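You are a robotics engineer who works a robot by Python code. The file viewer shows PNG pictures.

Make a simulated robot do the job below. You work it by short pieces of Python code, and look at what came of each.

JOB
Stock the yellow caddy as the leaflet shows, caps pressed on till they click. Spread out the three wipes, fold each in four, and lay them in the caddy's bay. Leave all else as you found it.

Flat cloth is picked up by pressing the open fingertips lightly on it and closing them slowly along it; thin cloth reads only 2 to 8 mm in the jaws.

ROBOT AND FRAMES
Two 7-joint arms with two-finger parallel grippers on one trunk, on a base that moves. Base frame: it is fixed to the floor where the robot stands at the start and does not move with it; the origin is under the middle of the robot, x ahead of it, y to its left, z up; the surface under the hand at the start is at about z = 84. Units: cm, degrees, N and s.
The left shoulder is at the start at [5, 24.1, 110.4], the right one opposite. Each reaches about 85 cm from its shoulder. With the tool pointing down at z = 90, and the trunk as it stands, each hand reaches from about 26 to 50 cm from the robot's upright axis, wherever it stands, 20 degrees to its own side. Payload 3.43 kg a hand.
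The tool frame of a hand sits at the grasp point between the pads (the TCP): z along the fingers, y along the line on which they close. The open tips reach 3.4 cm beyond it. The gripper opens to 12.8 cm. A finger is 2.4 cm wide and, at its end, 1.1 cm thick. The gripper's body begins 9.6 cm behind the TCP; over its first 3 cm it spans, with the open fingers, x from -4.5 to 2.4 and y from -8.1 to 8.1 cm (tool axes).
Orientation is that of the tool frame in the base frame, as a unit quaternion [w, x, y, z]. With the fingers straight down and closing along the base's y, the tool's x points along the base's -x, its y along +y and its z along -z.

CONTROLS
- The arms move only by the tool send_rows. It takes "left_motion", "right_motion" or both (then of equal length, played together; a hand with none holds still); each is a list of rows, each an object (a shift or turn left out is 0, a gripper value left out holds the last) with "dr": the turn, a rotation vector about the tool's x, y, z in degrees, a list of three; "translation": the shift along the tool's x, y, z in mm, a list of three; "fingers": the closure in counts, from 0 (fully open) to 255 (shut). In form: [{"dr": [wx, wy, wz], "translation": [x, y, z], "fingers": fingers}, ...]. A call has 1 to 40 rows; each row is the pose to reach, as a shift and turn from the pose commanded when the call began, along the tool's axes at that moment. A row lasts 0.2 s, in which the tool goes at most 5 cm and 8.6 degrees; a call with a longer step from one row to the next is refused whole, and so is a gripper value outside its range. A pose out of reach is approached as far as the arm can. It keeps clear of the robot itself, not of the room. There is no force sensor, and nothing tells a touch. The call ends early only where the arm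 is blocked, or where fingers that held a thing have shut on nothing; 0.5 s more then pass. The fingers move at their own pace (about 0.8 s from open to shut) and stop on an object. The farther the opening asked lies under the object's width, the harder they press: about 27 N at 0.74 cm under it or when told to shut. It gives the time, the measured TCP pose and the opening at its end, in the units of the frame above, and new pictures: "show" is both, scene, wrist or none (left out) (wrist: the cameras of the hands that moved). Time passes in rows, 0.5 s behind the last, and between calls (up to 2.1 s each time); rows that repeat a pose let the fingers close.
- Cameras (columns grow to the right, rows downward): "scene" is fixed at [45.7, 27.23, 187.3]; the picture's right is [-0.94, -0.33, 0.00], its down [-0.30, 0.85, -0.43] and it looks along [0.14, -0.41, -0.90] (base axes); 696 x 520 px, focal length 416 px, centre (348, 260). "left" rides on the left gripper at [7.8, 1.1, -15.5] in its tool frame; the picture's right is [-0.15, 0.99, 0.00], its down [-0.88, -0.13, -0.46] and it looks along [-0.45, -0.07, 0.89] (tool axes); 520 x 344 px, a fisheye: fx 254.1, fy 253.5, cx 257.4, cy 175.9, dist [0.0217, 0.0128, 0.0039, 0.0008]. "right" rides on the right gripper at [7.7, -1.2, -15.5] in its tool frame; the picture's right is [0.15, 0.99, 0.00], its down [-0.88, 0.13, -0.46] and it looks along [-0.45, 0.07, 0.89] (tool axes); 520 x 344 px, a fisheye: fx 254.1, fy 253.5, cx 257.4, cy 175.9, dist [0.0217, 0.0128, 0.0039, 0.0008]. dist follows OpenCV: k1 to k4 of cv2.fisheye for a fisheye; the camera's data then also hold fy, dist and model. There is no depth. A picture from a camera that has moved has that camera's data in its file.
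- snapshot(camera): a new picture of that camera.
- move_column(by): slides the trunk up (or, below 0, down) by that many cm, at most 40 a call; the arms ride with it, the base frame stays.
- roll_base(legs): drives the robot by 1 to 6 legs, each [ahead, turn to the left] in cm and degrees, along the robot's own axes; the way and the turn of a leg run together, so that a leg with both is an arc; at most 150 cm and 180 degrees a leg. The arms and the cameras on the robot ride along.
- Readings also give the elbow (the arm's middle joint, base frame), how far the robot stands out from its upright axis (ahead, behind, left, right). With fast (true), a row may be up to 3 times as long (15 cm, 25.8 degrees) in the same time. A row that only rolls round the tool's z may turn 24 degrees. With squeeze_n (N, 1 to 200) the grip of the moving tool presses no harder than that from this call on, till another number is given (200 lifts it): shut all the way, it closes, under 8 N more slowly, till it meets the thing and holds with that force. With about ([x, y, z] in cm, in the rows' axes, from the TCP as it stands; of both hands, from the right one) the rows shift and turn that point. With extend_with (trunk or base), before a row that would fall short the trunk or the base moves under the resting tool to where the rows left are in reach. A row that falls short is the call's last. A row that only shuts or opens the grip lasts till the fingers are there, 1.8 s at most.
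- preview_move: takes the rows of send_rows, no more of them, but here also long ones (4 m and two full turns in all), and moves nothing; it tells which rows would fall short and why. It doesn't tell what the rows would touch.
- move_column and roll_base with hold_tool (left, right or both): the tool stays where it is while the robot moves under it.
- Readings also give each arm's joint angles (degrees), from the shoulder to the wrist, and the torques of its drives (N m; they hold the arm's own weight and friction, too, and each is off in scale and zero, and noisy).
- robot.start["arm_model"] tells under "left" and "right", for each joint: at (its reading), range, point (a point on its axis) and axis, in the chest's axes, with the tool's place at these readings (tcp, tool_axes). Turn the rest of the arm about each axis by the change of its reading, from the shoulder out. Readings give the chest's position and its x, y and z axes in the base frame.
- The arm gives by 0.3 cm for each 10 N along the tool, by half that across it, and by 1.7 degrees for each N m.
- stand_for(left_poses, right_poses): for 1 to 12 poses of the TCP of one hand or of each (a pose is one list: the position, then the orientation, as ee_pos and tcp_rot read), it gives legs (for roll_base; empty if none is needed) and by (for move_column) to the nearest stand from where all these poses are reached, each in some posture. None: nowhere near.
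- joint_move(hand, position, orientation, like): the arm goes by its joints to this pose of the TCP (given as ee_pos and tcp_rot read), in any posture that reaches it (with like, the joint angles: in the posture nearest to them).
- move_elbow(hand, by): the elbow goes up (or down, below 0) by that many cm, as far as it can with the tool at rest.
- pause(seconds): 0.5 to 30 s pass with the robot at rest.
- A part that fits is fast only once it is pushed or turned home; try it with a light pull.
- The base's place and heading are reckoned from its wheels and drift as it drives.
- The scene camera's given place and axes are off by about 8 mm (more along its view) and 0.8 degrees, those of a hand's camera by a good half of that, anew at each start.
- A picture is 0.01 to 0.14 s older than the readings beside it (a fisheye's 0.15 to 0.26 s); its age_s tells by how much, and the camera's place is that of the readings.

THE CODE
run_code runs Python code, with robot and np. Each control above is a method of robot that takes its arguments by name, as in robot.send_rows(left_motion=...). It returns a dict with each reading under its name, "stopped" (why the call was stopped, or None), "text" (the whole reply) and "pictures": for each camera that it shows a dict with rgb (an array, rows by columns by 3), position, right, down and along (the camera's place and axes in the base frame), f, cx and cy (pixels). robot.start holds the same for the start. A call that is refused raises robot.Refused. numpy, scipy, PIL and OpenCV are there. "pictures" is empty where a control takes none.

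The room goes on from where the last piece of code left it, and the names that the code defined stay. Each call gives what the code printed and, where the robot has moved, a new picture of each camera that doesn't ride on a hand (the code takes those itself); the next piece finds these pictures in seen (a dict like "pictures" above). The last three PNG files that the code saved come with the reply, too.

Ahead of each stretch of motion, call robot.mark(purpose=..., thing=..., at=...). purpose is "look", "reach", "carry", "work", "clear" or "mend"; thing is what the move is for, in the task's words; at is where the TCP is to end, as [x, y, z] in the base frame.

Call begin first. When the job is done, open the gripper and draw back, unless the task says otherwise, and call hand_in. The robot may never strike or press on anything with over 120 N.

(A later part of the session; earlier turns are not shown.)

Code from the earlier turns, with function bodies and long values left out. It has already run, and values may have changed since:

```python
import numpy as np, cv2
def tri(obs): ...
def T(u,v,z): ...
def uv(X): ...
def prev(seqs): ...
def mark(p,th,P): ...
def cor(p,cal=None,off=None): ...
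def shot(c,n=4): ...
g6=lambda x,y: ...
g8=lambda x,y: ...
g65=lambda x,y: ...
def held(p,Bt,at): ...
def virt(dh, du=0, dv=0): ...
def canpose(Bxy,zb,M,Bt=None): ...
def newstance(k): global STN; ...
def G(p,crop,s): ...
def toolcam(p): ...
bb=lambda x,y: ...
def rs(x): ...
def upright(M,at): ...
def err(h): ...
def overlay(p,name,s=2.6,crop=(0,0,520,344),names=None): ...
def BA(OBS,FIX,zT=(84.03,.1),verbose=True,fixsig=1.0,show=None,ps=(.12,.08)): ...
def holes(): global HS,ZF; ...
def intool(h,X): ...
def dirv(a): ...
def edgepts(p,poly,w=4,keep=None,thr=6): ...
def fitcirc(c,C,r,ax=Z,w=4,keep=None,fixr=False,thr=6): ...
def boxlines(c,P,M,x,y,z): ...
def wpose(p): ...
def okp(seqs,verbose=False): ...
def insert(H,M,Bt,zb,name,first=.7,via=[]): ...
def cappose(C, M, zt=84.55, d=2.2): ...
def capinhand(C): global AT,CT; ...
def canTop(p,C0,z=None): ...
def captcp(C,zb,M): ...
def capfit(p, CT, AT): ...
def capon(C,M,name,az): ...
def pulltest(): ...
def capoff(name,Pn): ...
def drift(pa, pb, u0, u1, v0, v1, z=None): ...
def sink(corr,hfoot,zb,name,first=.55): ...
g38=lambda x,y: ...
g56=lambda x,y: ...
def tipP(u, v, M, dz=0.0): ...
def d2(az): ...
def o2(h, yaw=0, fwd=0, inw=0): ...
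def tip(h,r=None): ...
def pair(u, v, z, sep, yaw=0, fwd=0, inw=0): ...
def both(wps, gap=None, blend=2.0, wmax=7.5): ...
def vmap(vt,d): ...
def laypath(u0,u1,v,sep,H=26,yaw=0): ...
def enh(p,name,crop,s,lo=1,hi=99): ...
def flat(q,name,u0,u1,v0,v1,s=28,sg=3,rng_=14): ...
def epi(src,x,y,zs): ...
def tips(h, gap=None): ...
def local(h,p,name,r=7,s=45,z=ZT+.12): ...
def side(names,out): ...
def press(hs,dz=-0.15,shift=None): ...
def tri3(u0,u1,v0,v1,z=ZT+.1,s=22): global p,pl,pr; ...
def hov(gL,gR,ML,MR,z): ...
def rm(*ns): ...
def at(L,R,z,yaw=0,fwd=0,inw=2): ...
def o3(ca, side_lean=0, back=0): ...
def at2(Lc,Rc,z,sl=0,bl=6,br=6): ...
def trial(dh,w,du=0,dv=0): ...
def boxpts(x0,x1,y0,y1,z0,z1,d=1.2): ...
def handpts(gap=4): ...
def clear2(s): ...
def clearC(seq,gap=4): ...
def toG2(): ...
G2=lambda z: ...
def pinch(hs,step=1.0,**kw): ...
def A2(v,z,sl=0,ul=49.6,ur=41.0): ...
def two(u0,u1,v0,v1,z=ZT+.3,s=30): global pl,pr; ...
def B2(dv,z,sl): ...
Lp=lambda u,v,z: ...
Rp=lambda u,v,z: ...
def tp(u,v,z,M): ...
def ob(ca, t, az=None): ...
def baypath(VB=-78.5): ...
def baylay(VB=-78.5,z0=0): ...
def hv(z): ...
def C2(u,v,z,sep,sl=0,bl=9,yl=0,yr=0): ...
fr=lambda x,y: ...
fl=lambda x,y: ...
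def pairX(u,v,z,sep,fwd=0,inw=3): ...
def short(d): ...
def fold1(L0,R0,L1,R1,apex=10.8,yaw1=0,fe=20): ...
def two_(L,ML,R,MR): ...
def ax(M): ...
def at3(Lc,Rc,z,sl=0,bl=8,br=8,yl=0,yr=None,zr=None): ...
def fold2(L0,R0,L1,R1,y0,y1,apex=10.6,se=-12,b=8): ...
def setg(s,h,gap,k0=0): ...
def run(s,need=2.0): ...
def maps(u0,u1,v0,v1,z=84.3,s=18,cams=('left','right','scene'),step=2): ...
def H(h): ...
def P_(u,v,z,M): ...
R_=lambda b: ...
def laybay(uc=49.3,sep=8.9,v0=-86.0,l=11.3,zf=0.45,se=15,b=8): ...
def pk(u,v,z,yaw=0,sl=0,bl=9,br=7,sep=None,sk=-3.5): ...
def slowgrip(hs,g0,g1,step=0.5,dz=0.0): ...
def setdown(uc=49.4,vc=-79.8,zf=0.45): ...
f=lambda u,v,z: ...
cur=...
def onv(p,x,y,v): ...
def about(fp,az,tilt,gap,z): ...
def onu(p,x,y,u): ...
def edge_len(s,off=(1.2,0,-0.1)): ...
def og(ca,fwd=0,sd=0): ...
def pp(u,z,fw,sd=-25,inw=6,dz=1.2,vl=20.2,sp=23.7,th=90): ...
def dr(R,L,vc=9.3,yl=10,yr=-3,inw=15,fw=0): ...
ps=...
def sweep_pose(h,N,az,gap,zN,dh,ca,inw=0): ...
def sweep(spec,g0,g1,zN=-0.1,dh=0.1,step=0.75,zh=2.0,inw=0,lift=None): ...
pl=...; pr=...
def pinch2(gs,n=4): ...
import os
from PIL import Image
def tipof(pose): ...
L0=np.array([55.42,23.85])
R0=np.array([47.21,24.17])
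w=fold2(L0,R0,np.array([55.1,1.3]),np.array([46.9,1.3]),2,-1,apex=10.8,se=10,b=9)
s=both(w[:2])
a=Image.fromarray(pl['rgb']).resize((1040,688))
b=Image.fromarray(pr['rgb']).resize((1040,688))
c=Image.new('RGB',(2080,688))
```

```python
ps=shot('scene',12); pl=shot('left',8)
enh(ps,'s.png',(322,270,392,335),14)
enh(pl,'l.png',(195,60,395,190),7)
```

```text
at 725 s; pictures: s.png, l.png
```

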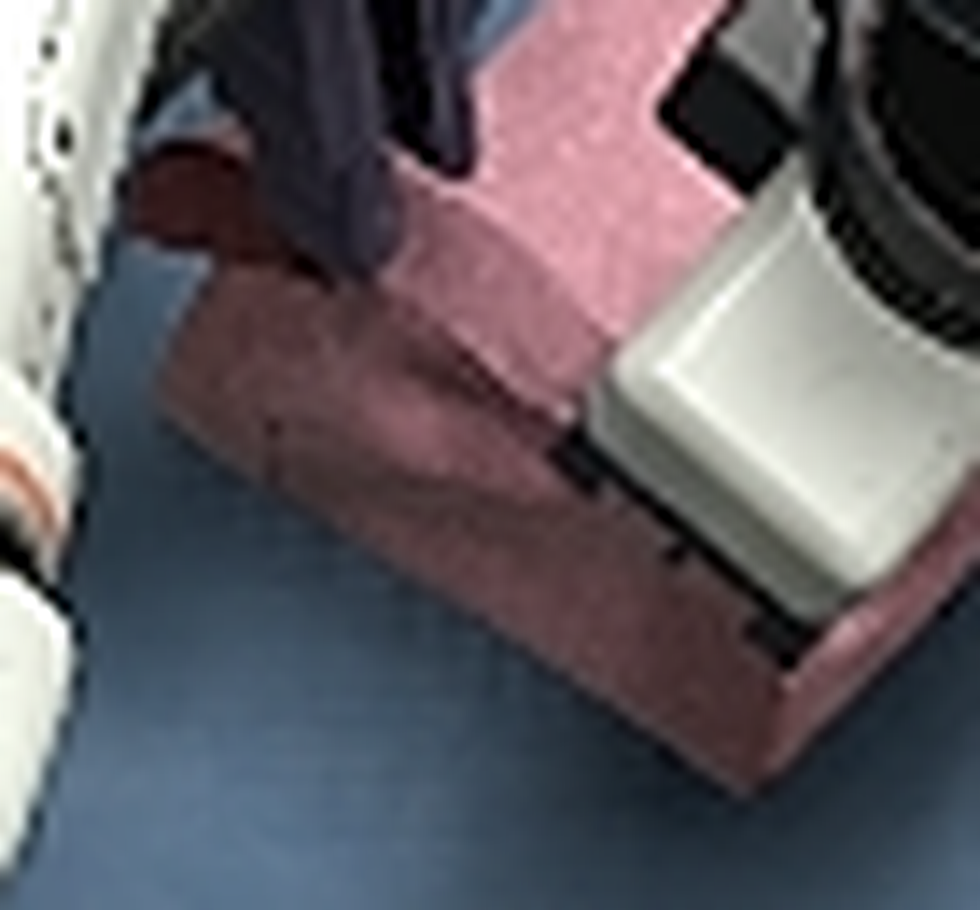

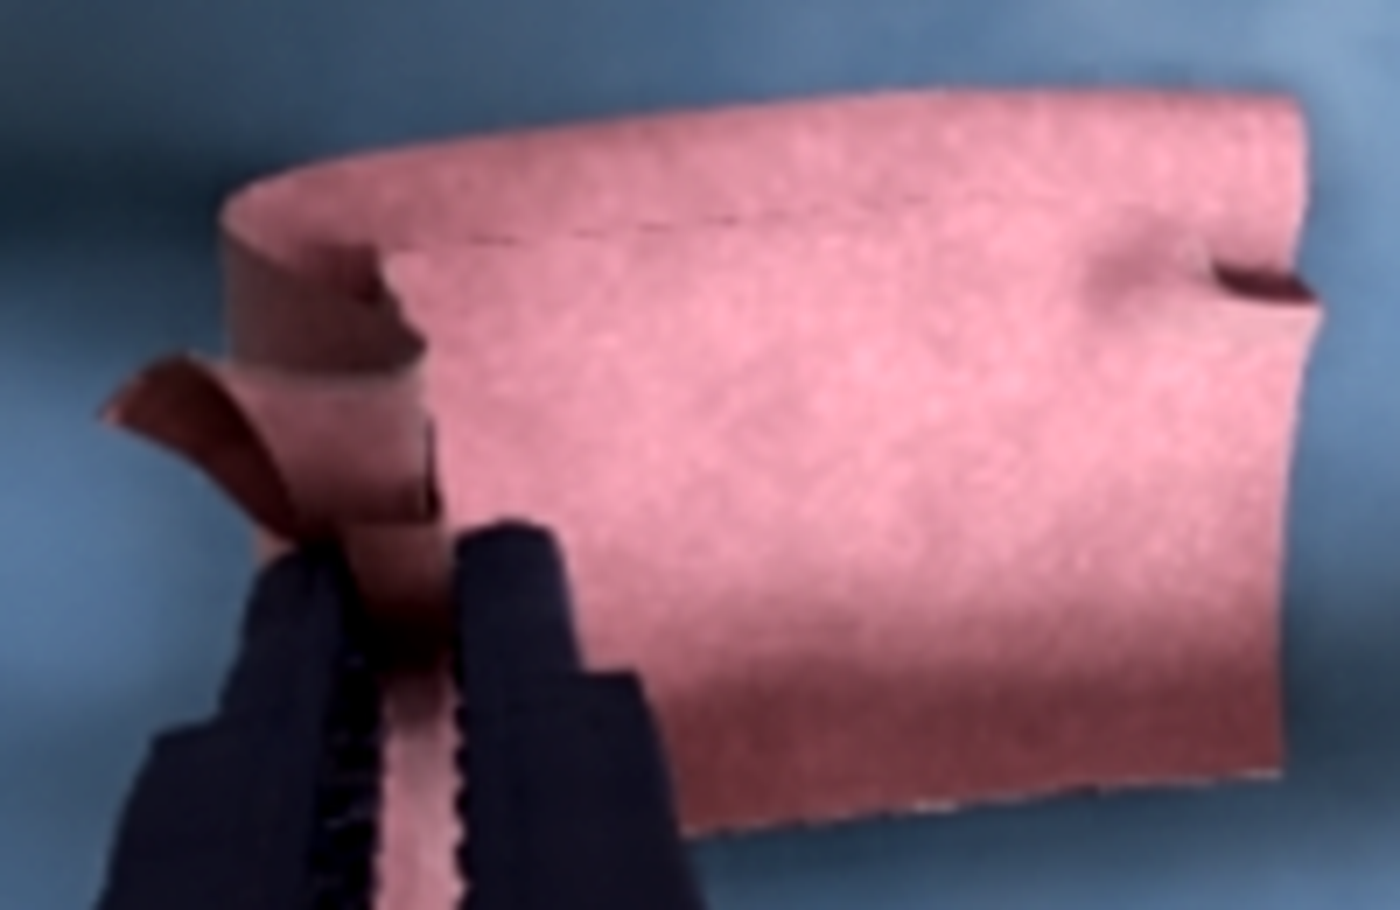

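```python
def tf(M):
    e1=T(1,0,0)-T(0,0,0);e2=T(0,1,0)-T(0,0,0)
    return np.round(np.array([e1,e2,[0,0,1]])@M,2).T
for h in ('left','right'):
    print(h,'o2',tf(o2(h,0,0,0)).tolist()); print(h,'o2 fwd10 inw5',tf(o2(h,0,10,5)).tolist()); print(h,'yaw10',tf(o2(h,10,0,0)).tolist()); print('now',tf(H(h)[1]).tolist())
d=at3(L0,R0,1.2,0,9,9,2)
print({h:(tipof(d[h]),tf(d[h][1]).tolist()) for h in d})
d=at((57,24),(57,0),5,0,0,2)
print({h:(tipof(d[h]),tf(d[h][1]).tolist()) for h in d})
w1=fold1(np.array([66,25.]),np.array([66,0.]),np.array([41,25.]),np.array([41,0.]))
for x in w1:
    d=x[0]; print({h:tipof(d[h]) for h in d}, x[1], tf(d['left'][1])[2])
print(tf(og(0,0,0)).tolist(),tf(og(90,0,0)).tolist(),tf(og(90,10,0)).tolist(),tf(og(90,0,10)).tolist())
print(tf(o3(0,0,0)).tolist(),tf(o3(180,10,0)).tolist(),tf(o3(180,0,10)).tolist())
```

```text
left o2 [[0.0, -1.0, 0.0], [-1.0, -0.0, 0.0], [0.0, 0.0, -1.0]]
left o2 fwd10 inw5 [[-0.02, -1.0, 0.09], [-0.98, -0.0, -0.17], [0.17, -0.09, -0.98]]
left yaw10 [[0.17, -0.98, 0.0], [-0.98, -0.17, 0.0], [0.0, 0.0, -1.0]]
now [[0.99, 0.02, -0.16], [0.01, -1.0, -0.05], [-0.16, 0.05, -0.99]]
right o2 [[-0.0, 1.0, 0.0], [1.0, 0.0, 0.0], [0.0, 0.0, -1.0]]
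right o2 fwd10 inw5 [[-0.02, 1.0, 0.09], [0.98, 0.0, 0.17], [0.17, 0.09, -0.98]]
right yaw10 [[-0.17, 0.98, 0.0], [0.98, 0.17, 0.0], [0.0, 0.0, -1.0]]
now [[-0.99, -0.0, -0.16], [-0.01, 1.0, 0.05], [0.16, 0.05, -0.99]]
{'left': (array([55.42, 23.85, 85.25]), [[0.99, 0.03, -0.16], [0.03, -1.0, -0.0], [-0.16, -0.01, -0.99]]), 'right': (array([47.21, 24.17, 85.25]), [[-0.99, -0.03, -0.16], [-0.03, 1.0, -0.0], [0.16, 0.01, -0.99]])}
{'left': (array([57.  , 24.  , 89.05]), [[0.0, -1.0, 0.03], [-1.0, -0.0, 0.0], [0.0, -0.03, -1.0]]), 'right': (array([57.  ,  0.  , 89.05]), [[-0.0, 1.0, 0.03], [1.0, 0.0, 0.0], [0.0, 0.03, -1.0]])}
{'left': array([61.75, 25.  , 89.99]), 'right': array([61.75, -0.  , 89.99])} 2.5 [ 0.   -0.03 -1.  ]
{'left': array([53.5 , 25.  , 94.85]), 'right': array([53.5 , -0.  , 94.85])} 2.5 [ 0.1  -0.03 -0.99]
{'left': array([45.5 , 25.  , 90.53]), 'right': array([45.5 , -0.  , 90.53])} 2.2 [ 0.24 -0.03 -0.97]
{'left': array([41.  , 25.  , 85.35]), 'right': array([41.  ,  0.  , 85.35])} 1.5 [ 0.34 -0.03 -0.94]
[[1.0, 0.0, 0.0], [0.0, -1.0, 0.0], [0.0, 0.0, -1.0]] [[-0.0, 1.0, 0.0], [1.0, 0.0, 0.0], [0.0, 0.0, -1.0]] [[-0.0, 1.0, -0.0], [0.98, 0.0, 0.17], [0.17, 0.0, -0.98]] [[-0.0, 0.98, 0.17], [1.0, 0.0, 0.0], [-0.0, 0.17, -0.98]]
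[[1.0, 0.0, 0.0], [0.0, -1.0, 0.0], [0.0, 0.0, -1.0]] [[-1.0, -0.0, -0.0], [-0.0, 0.98, 0.17], [-0.0, 0.17, -0.98]] [[-0.98, -0.0, -0.17], [-0.0, 1.0, -0.0], [0.17, -0.0, -0.98]]
at 725 s; pictures: none, as the robot has not moved
```

```python
mark('mend','pink wipe',T(55.4,24.6,88.5))
s=both([(w[0][0],2.5),(at3(L0+[0,0.9],R0+[0,0.9],1.0,0,9,9,2),1.5)])
run(s)
slowgrip(('left','right'),1.0,3.4,step=1.2)
s=both([(at3(L0+[0,0.9],R0+[0,0.9],6.0,0,9,9,2),2.5)])
run(s)
maps(35,70,-10,35,z=84.3,cams=('scene','left','right'),s=14)
a=Image.fromarray(pl['rgb']).resize((936,619));b=Image.fromarray(pr['rgb']).resize((936,619))
c=Image.new('RGB',(1872,619));c.paste(a,(0,0));c.paste(b,(936,0));c.save('w.png')
```

```text
t 727.5 stopped None
  left [55.91 24.81 88.41] err [-0.04  0.04  0.  ] 0.2deg gap 0.98 [ 112.   35. -117.   97.  -66.   79.   57.]
  right [46.68 25.07 88.38] err [ 0.    0.02 -0.03] 0.2deg gap 0.2 [ 98. -18. -94.  82. -91.  86. -85.]
t 728.5 stopped None
  left [55.92 24.8  88.39] err [-0.03  0.03 -0.02] 0.2deg gap 3.39 [ 112.   35. -117.   97.  -66.   79.   57.]
  right [46.67 25.08 88.39] err [-0.01  0.03 -0.02] 0.2deg gap 3.39 [ 98. -18. -94.  82. -91.  86. -85.]
t 729.7 stopped None
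  left [55.93 24.83 93.41] err [-0.02  0.06  0.  ] 0.2deg gap 3.39 [ 116.   35. -114.   96.  -62.   85.   57.]
  right [46.65 25.07 93.38] err [-0.03  0.02 -0.03] 0.2deg gap 3.39 [102. -17. -89.  80. -87.  90. -86.]
at 730 s; pictures: scene, abc.png, w.png
```

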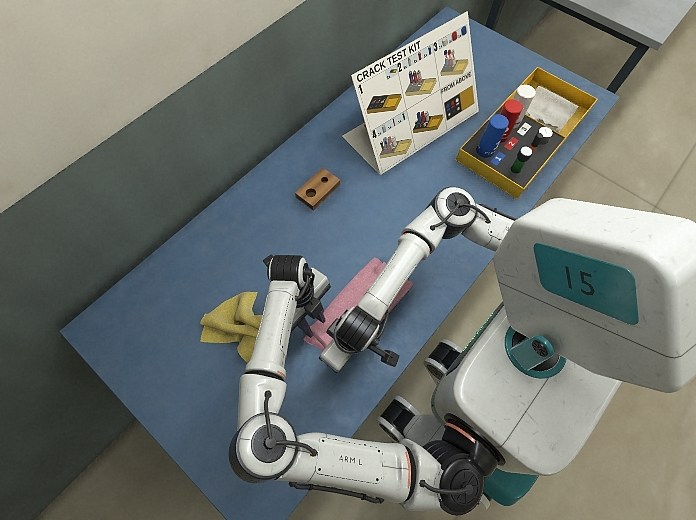

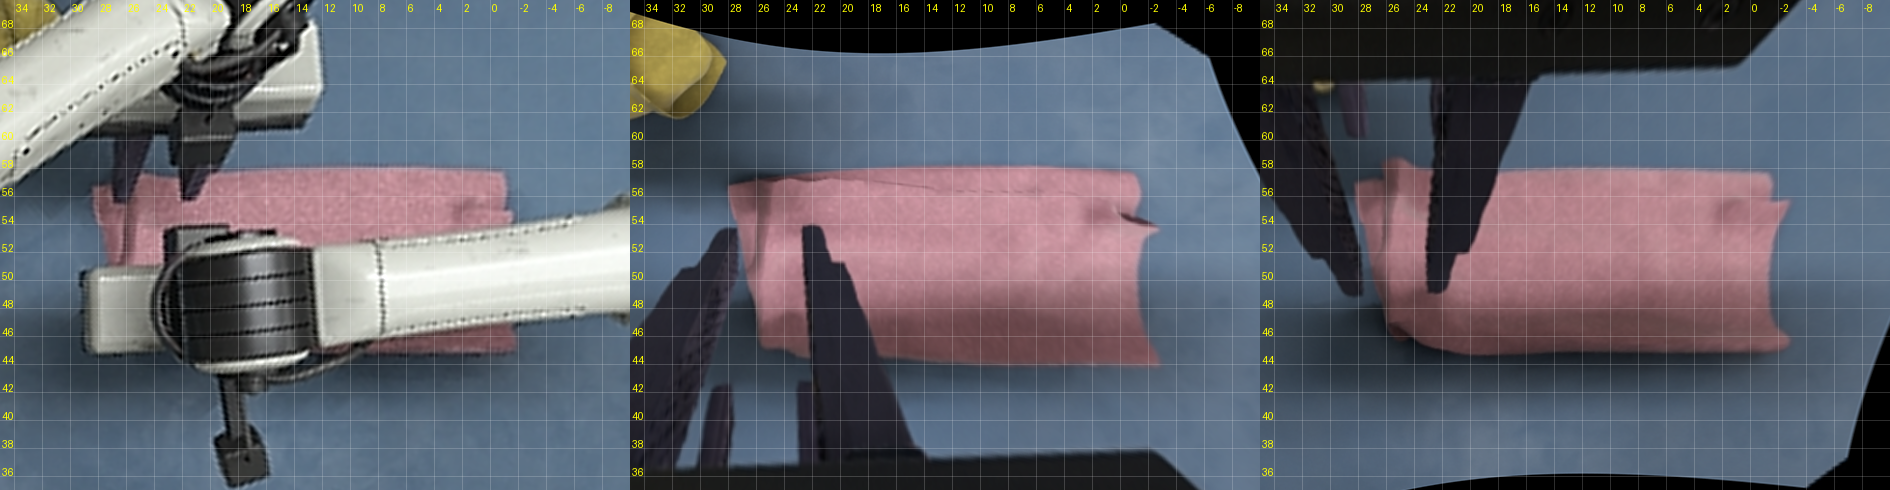

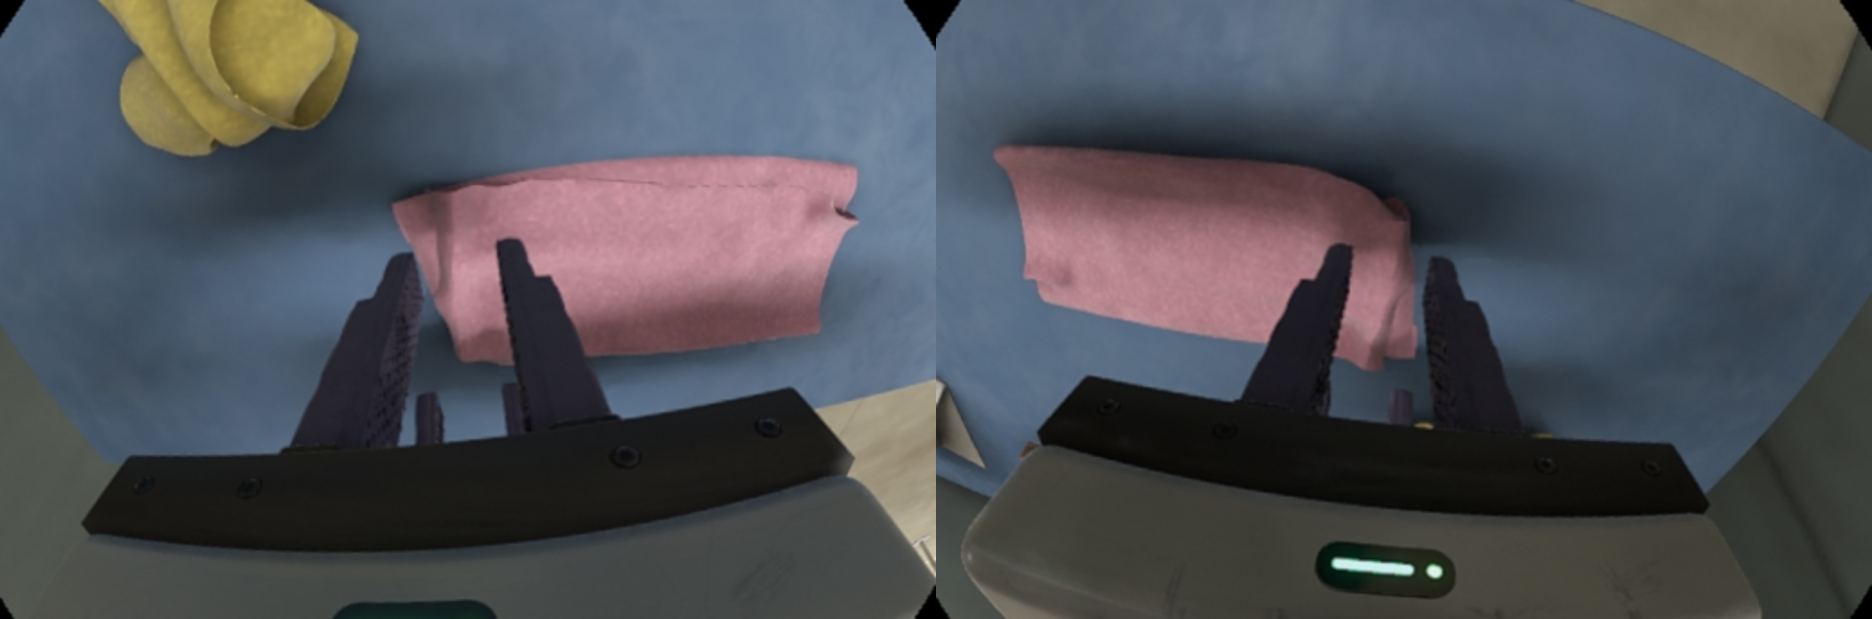

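```python
pl=shot('left',8);pr=shot('right',8)
enh(pl,'l.png',(205,85,305,205),10)
enh(pr,'r.png',(205,100,285,215),10)
enh(pl,'l2.png',(420,75,490,145),12)
```

```text
at 730 s; pictures: l.png, r.png, l2.png
```

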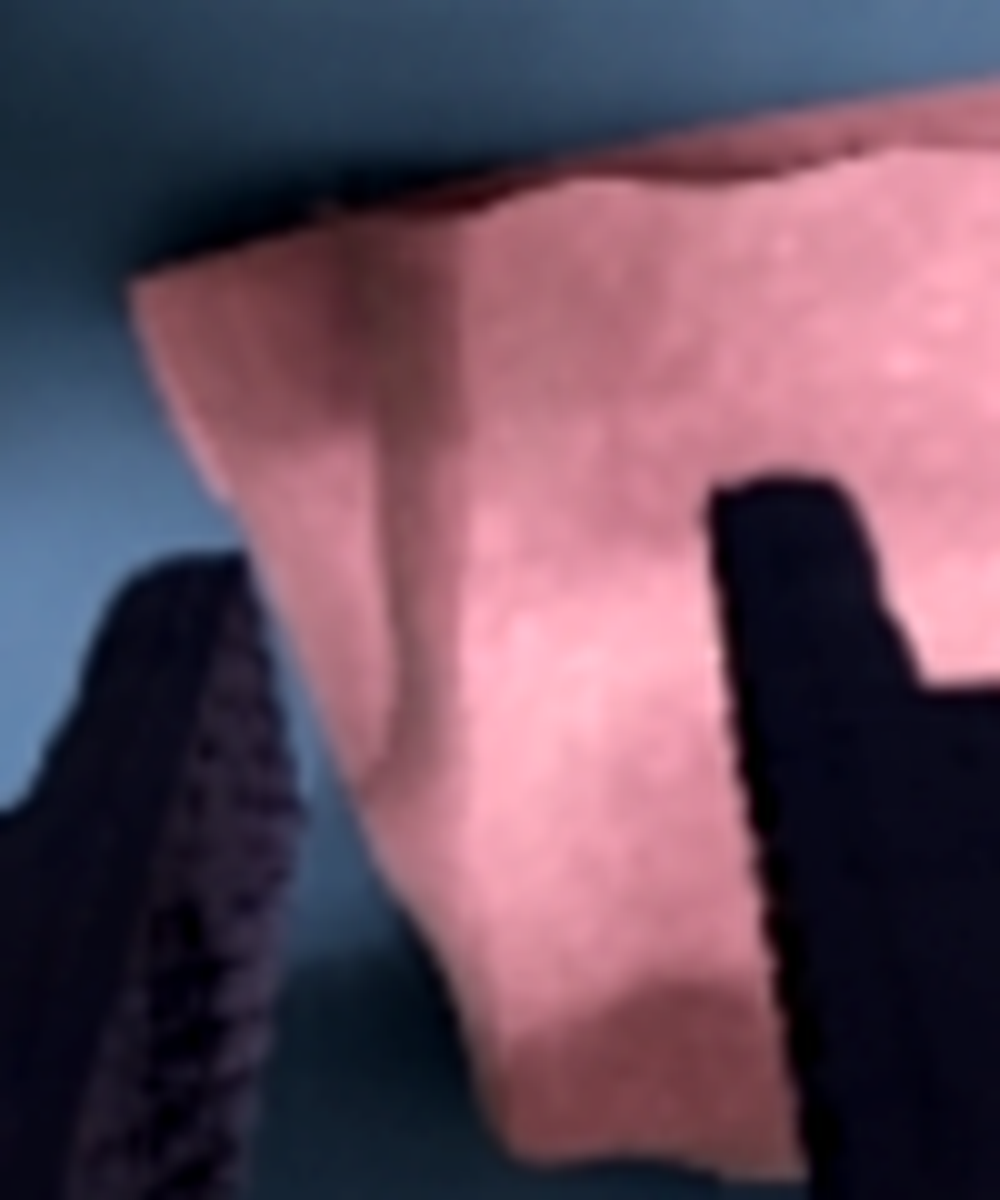

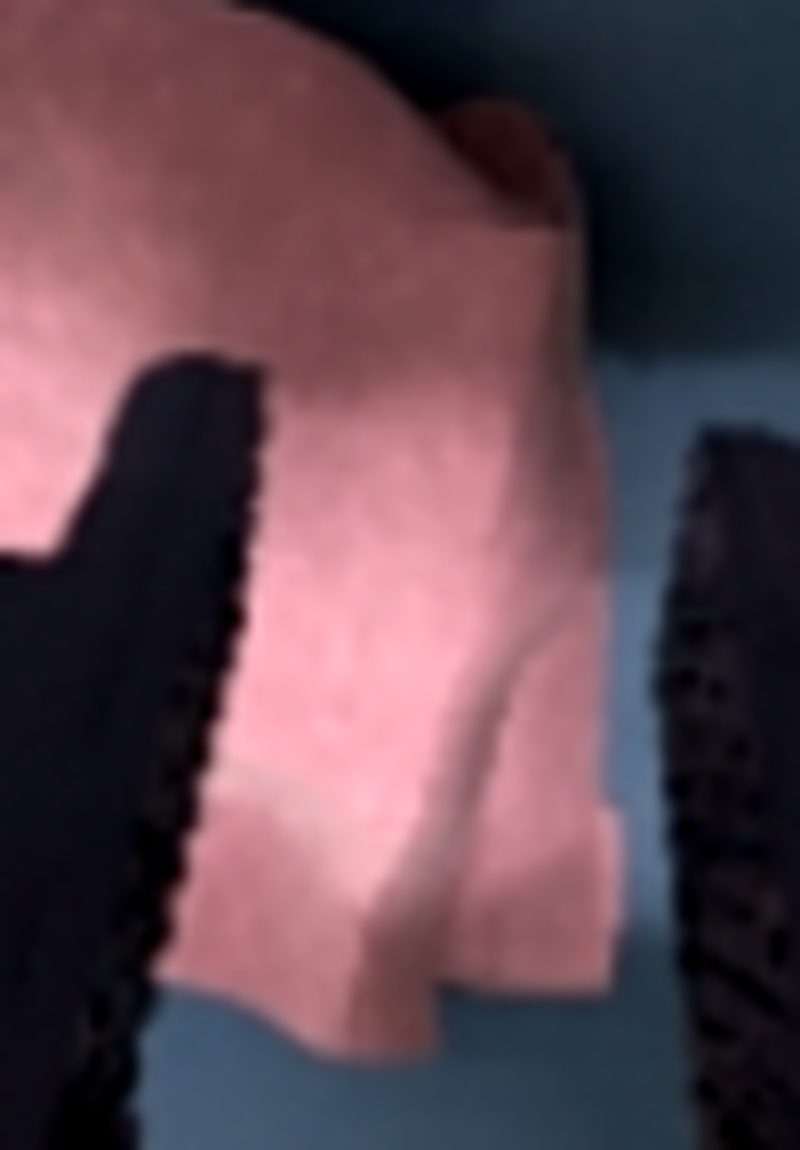

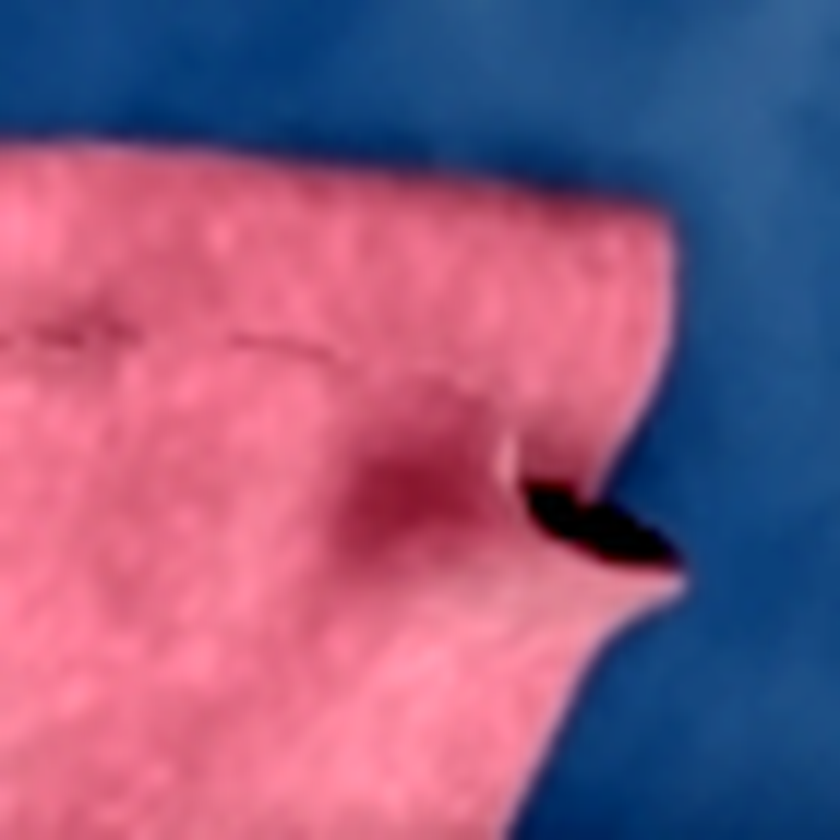

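```python
cl,cr=cor(pl),cor(pr)
def tr(*o):
    X=tri(list(o)); 
    X=X[0] if isinstance(X,tuple) else X
    return np.round(uv(X),2)
print('right peak',tr((cl,477.1,122.9),(cr,48.9,153.9)))
print('left ridge far',tr((cl,251,106.5),(cr,239,205.5)))
print('left edge corner',tr((cl,239,106),(cr,248.8,205)))
print('bottom corner',tr((cl,218.2,113.6),(cr,266,199)))
s=both([(two_((56.0,24.9,6.0),o3(0,0,6),(50,12,7),og(125,0,0)),3.5),(two_((56.0,24.9,4.0),o3(0,0,0),(54.3,0.3,4.0),o2('right',0,0,0)),3.0)])
setg(s,'left',3.6);setg(s,'right',4.0)
prev(s);print(clear2(s))
```

```text
right peak [54.43 -1.11 85.76]
left ridge far [57.46 24.89 85.64]
left edge corner [57.49 26.03 85.25]
bottom corner [56.72 28.09 84.52]
15 rows: every row is in reach
[2.8 1.6 0.6 0.5 0.2 0.2 0.1 0.2 0.2 0.4 1.  1.2 3.6 5.6 6.2]
at 730 s; pictures: scene
```

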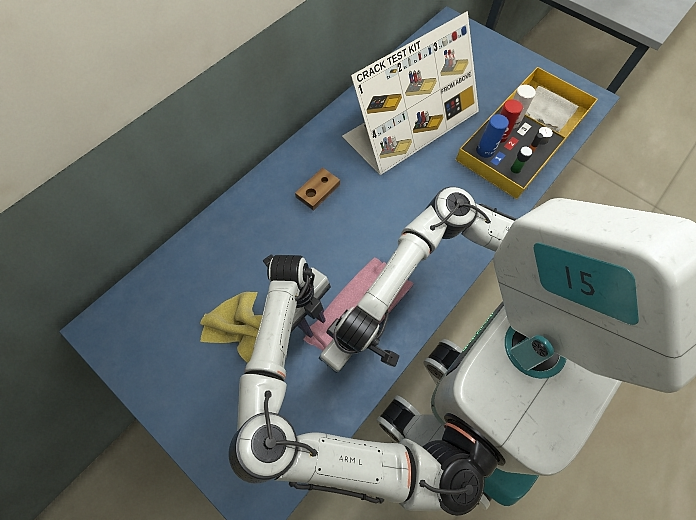

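```python
s=both([(two_((55.6,24.9,6.0),o3(2,0,9),(46.8,14,6.5),o3(178,0,6)),3.5),(two_((56.2,24.9,5.0),o3(0,0,5),(49,3,6),og(140,0,0)),3.5),(two_((56.5,24.9,4.0),o3(0,0,0),(54.3,0.2,4.0),o2('right',0,0,0)),3.0)])
setg(s,'left',3.6);setg(s,'right',4.0)
print(clear2(s))
mark('mend','pink wipe',T(54.3,0.2,88))
run(s)
pl=shot('left',6);pr=shot('right',6)
local('left',pl,'l.png',r=6,s=55,z=84.6);local('right',pr,'r.png',r=6,s=55,z=84.6)
```

```text
[3.1 3.3 3.2 2.7 1.5 0.6 2.5 4.  4.9 5.9 6.9 5.6 4.8 5.  5.6 6.1 6.3]
NOT RUN True 0.6
at 730 s; pictures: scene, l.png, r.png
```

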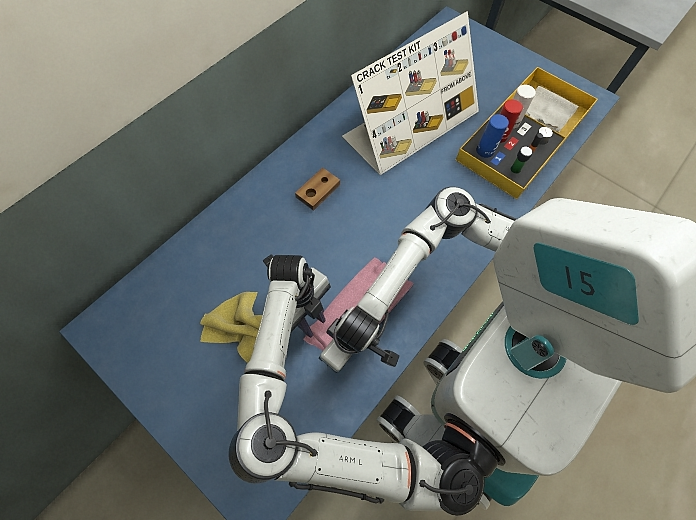

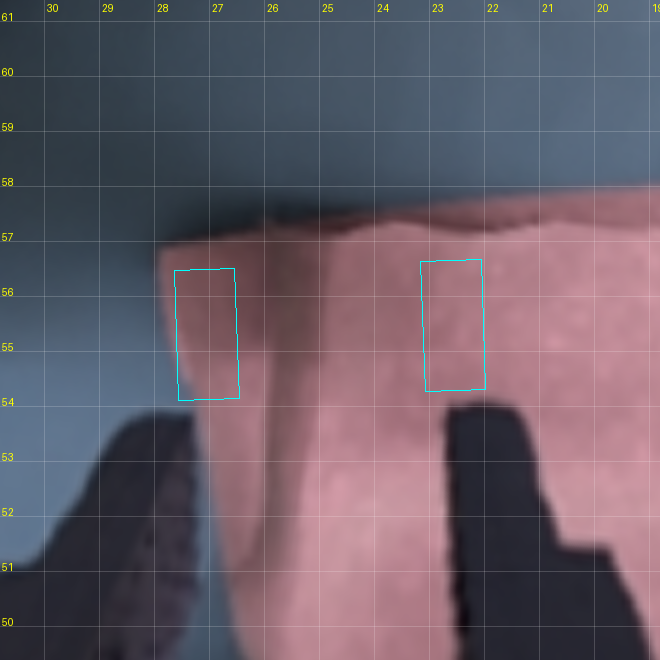

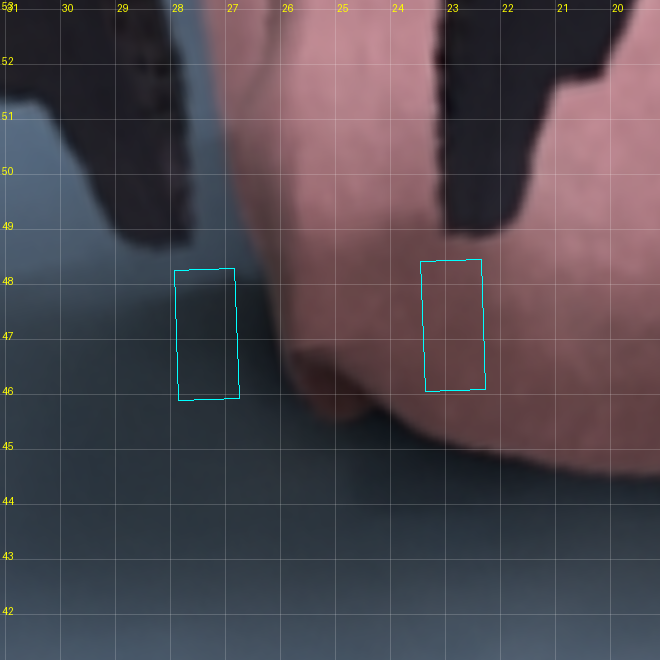

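```python
s=both([(two_((55.6,24.9,6.0),o3(2,0,9),(46.8,9,6.5),o3(182,0,9)),3.5),(two_((56.2,24.9,5.0),o3(0,0,5),(49,1,6),og(140,0,0)),3.5),(two_((56.5,24.9,4.0),o3(0,0,0),(54.3,0.2,4.0),o2('right',0,0,0)),3.0)])
setg(s,'left',3.6);setg(s,'right',4.0)
print(clear2(s))
run(s)
pl=shot('left',6);pr=shot('right',6)
local('left',pl,'l.png',r=6,s=55,z=84.6);local('right',pr,'r.png',r=6,s=55,z=84.6)
enh(pr,'r2.png',(170,60,350,200),6)
```

```text
[3.2 3.7 3.9 4.2 4.3 3.5 3.1 4.6 5.8 6.4 7.  7.7 8.2 6.6 5.6 5.6 5.9 6.2 6.3]
t 733.9 stopped None
  left [56.49 24.93 91.51] err [-0.01  0.03  0.06] 0.3deg gap 3.7 [ 118.   37. -117.  104.  -70.   77.   61.]
  right [54.32  0.23 91.41] err [ 0.02  0.03 -0.04] 0.1deg gap 4.0 [100.  26. -94. 101. -81.  89. -17.]
at 734 s; pictures: scene, l.png, r.png, r2.png
```

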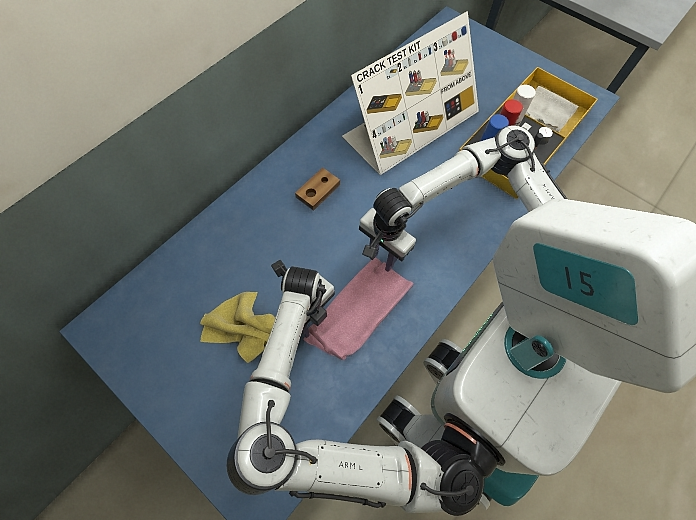

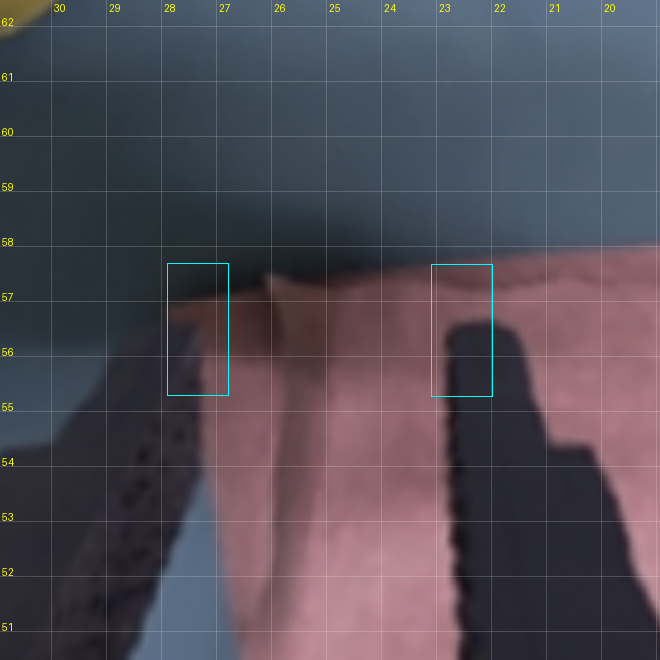

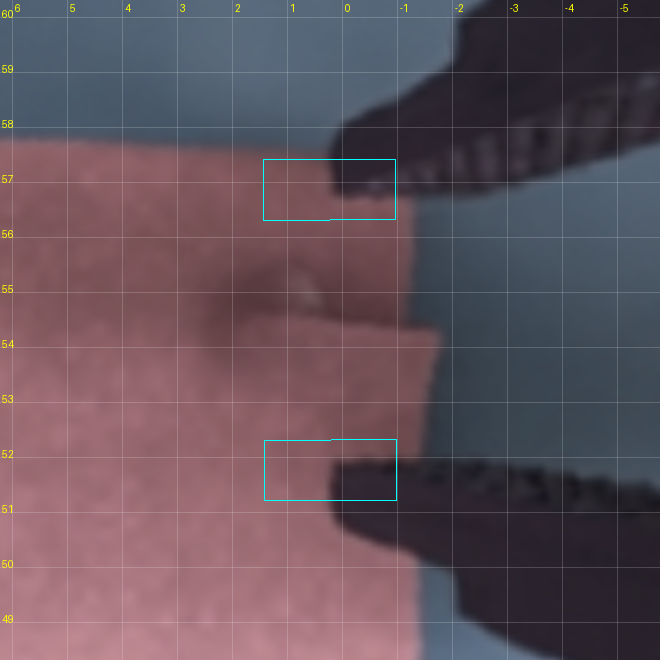

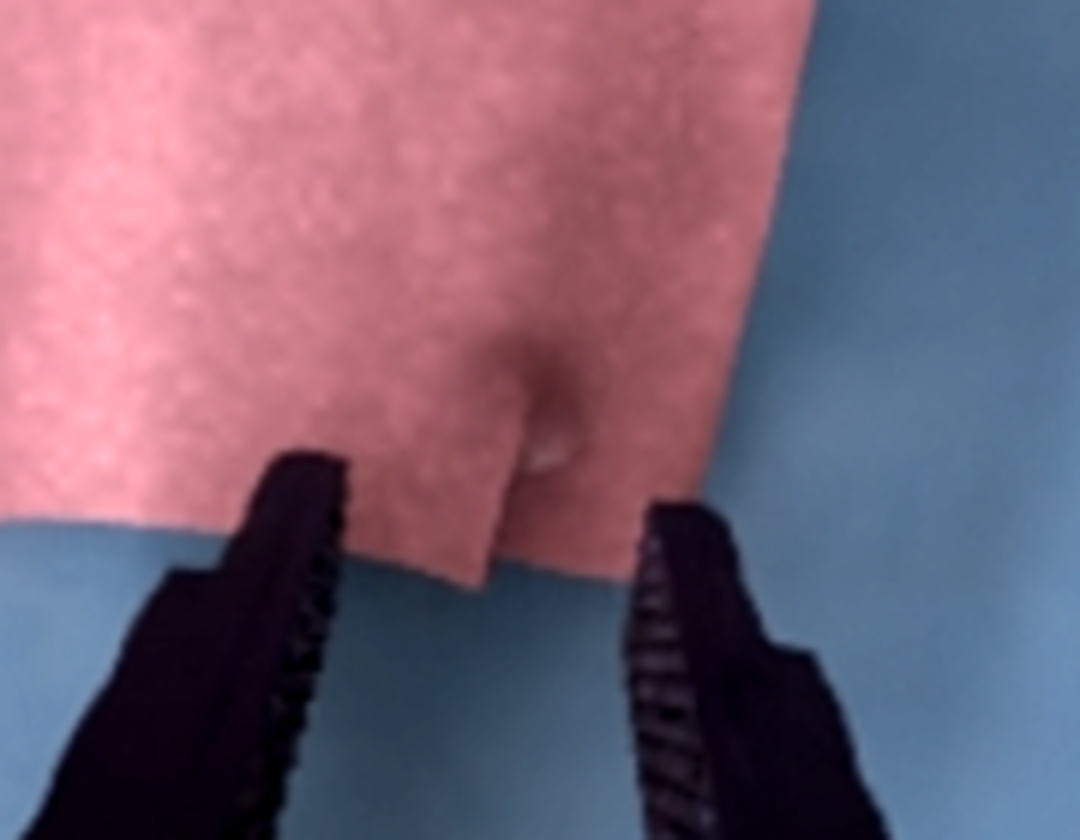

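```python
s=both([(two_((56.4,24.7,0.55),o3(0,0,0),(53.7,0.1,0.5),o2('right',0,0,0)),1.5)])
run(s)
r=pinch2({'left':3.6,'right':4.0},4)
print(cur['left_finger_gap'],cur['right_finger_gap'])
s=both([(two_((55.0,24.7,5.5),o3(-10,0,0),(53.0,0.1,5.5),o2('right',0,0,0)),1.5)])
run(s)
maps(35,70,-10,35,z=84.3,cams=('scene','left','right'),s=14)
a=Image.fromarray(pl['rgb']).resize((936,619));b=Image.fromarray(pr['rgb']).resize((936,619))
c=Image.new('RGB',(1872,619));c.paste(a,(0,0));c.paste(b,(936,0));c.save('w.png')
```

```text
t 735.5 stopped None
  left [56.38 24.74 87.98] err [-0.02  0.04 -0.02] 0.1deg gap 3.39 [ 114.   37. -119.  105.  -74.   72.   62.]
  right [53.72  0.09 87.93] err [ 0.02 -0.01 -0.02] 0.2deg gap 4.0 [ 97.  26. -96. 103. -85.  86. -16.]
t 742.5 stopped None
  left [56.37 24.74 87.98] err [-0.03  0.04 -0.02] 0.1deg gap 0.22 [ 114.   37. -119.  105.  -74.   72.   62.]
  right [53.7   0.14 87.94] err [ 0.    0.04 -0.01] 0.1deg gap 0.22 [ 96.  26. -96. 103. -85.  86. -16.]
0.22 0.22
t 744.0 stopped None
  left [54.96 24.68 92.99] err [-0.04 -0.02  0.04] 0.2deg gap 0.22 [ 119.   39. -114.  107.  -70.   79.   53.]
  right [53.04  0.15 92.98] err [0.04 0.05 0.03] 0.1deg gap 0.22 [101.  27. -92. 103. -80.  91. -15.]
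at 744 s; pictures: scene, abc.png, w.png
```

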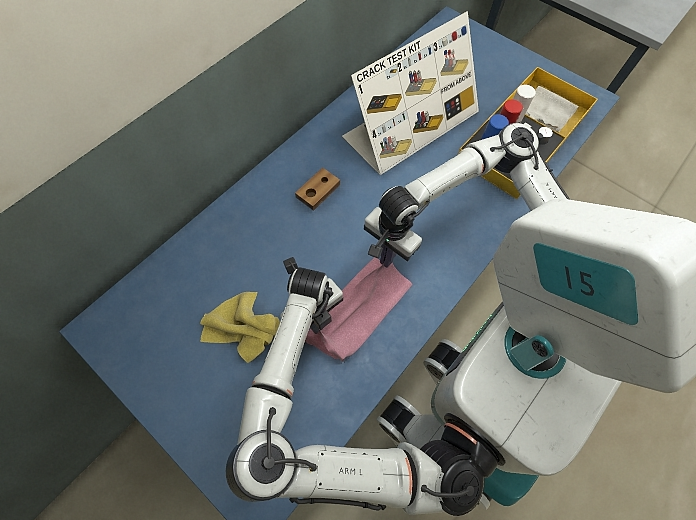

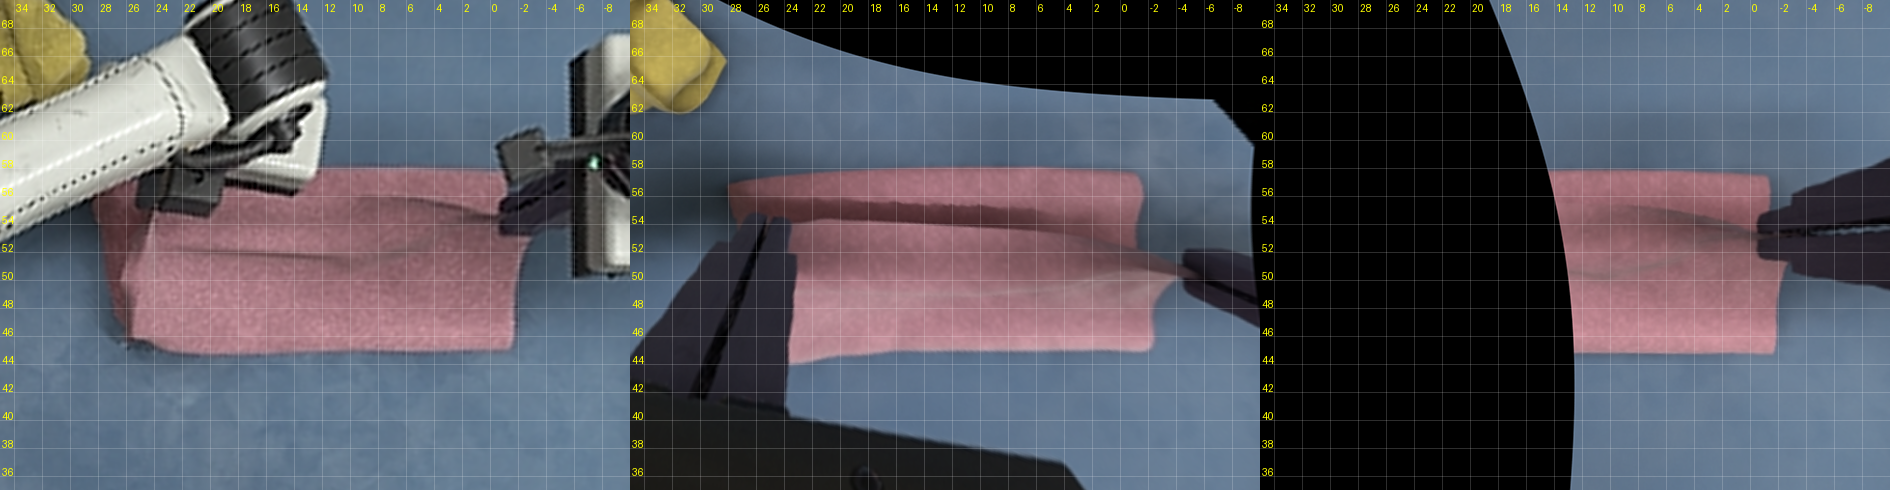

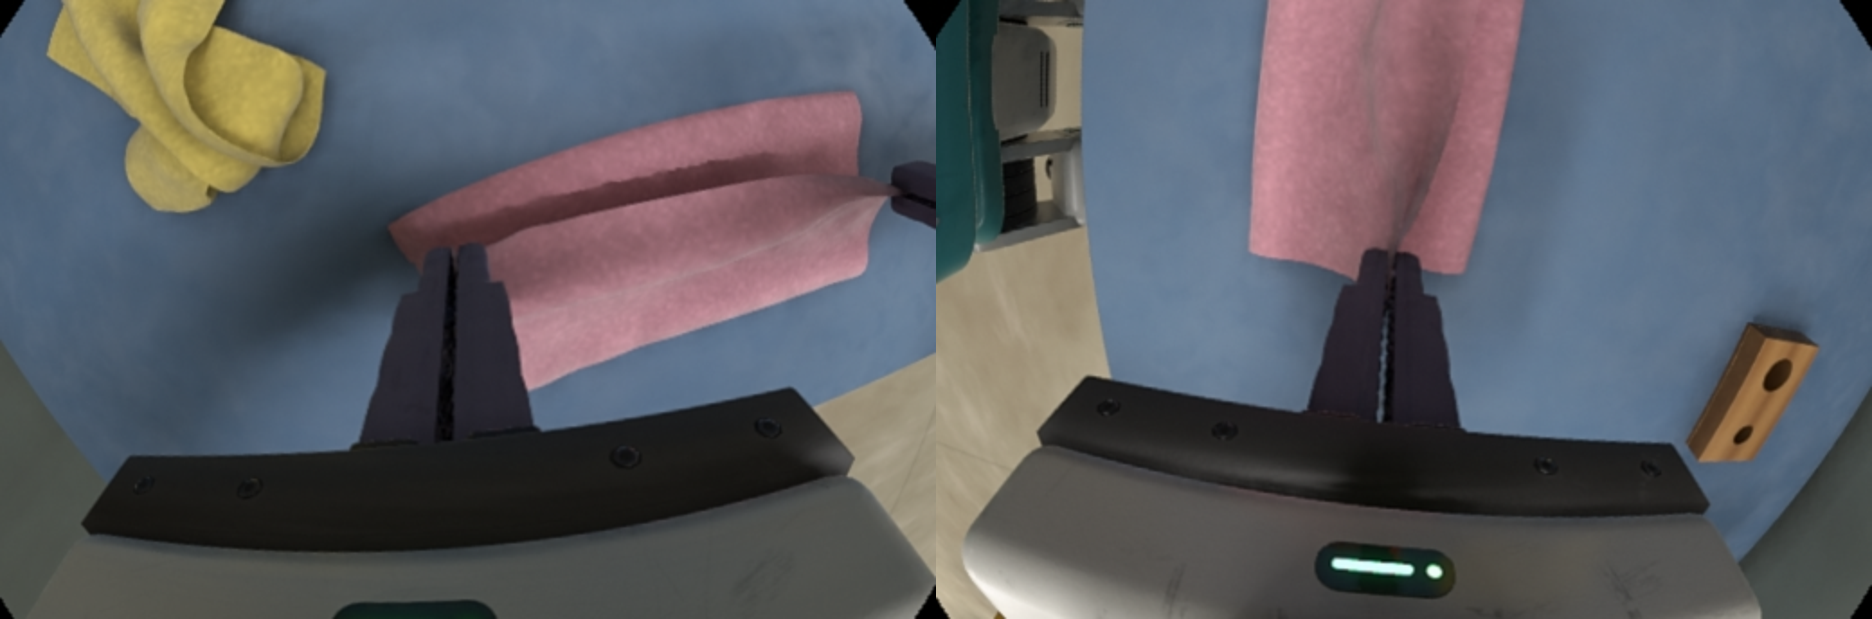

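```python
def LR(u,z,vL,sep=24.6,ca=-30,fwd=0,du=1.0):
    return two_((u+du,vL,z),og(ca,0,0) if fwd==0 else Rz_fwd(og(ca,0,0),fwd),(u,vL-sep,z),o2('right',0,fwd,0))
from scipy.spatial.transform import Rotation as Rot
EU=T(1,0,0)-T(0,0,0);EV=T(0,1,0)-T(0,0,0)
def Rz_fwd(M,f):
    return Rot.from_rotvec(-EV*np.radians(f)).as_matrix()@M
print(tf(Rz_fwd(og(0,0,0),10)))
wp=[(LR(47,13,23.5,ca=-20,du=1.5),3.0),(LR(42,22,22.5,ca=-30),3.0),(LR(40,30.5,22,ca=-30),2.5)]
s=both(wp); print(clear2(s)); prev(s)
```

```text
[[ 0.98  0.    0.17]
 [ 0.   -1.    0.  ]
 [ 0.17  0.   -0.98]]
[5.7 5.6 5.6 5.5 5.5 5.5 5.5 5.5 5.5 5.5 5.5 5.5 5.5]
13 rows: every row is in reach
at 744 s; pictures: scene
```

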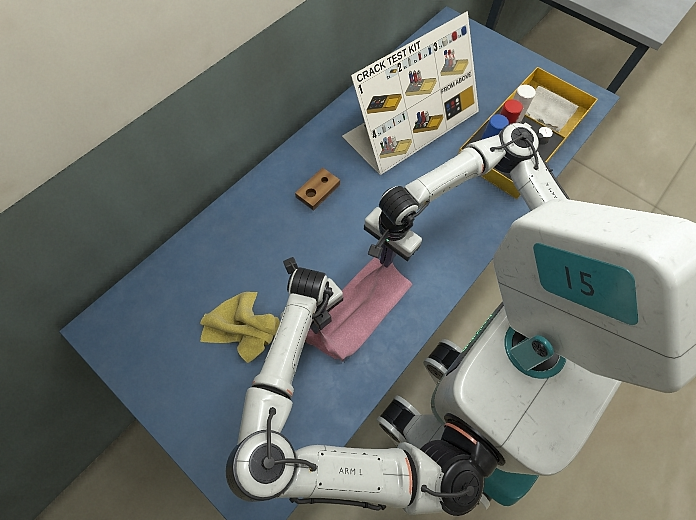

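```python
mark('mend','pink wipe',T(40,22,118))
run(s)
ps=shot('scene',6);pl=shot('left',4);pr=shot('right',4)
a=Image.fromarray(pl['rgb']).resize((936,619));b=Image.fromarray(pr['rgb']).resize((936,619))
c=Image.new('RGB',(1872,619));c.paste(a,(0,0));c.paste(b,(936,0));c.save('w.png')
```

```text
t 747.1 stopped None
  left [ 40.96  21.97 117.97] err [-0.04 -0.03  0.02] 0.2deg gap 0.22 [145.  36. -94. 104. -39. 106.  45.]
  right [ 40.05  -2.51 117.98] err [0.05 0.09 0.03] 0.1deg gap 0.22 [137.  30. -83. 102. -42. 108. -10.]
at 748 s; pictures: scene, w.png
```

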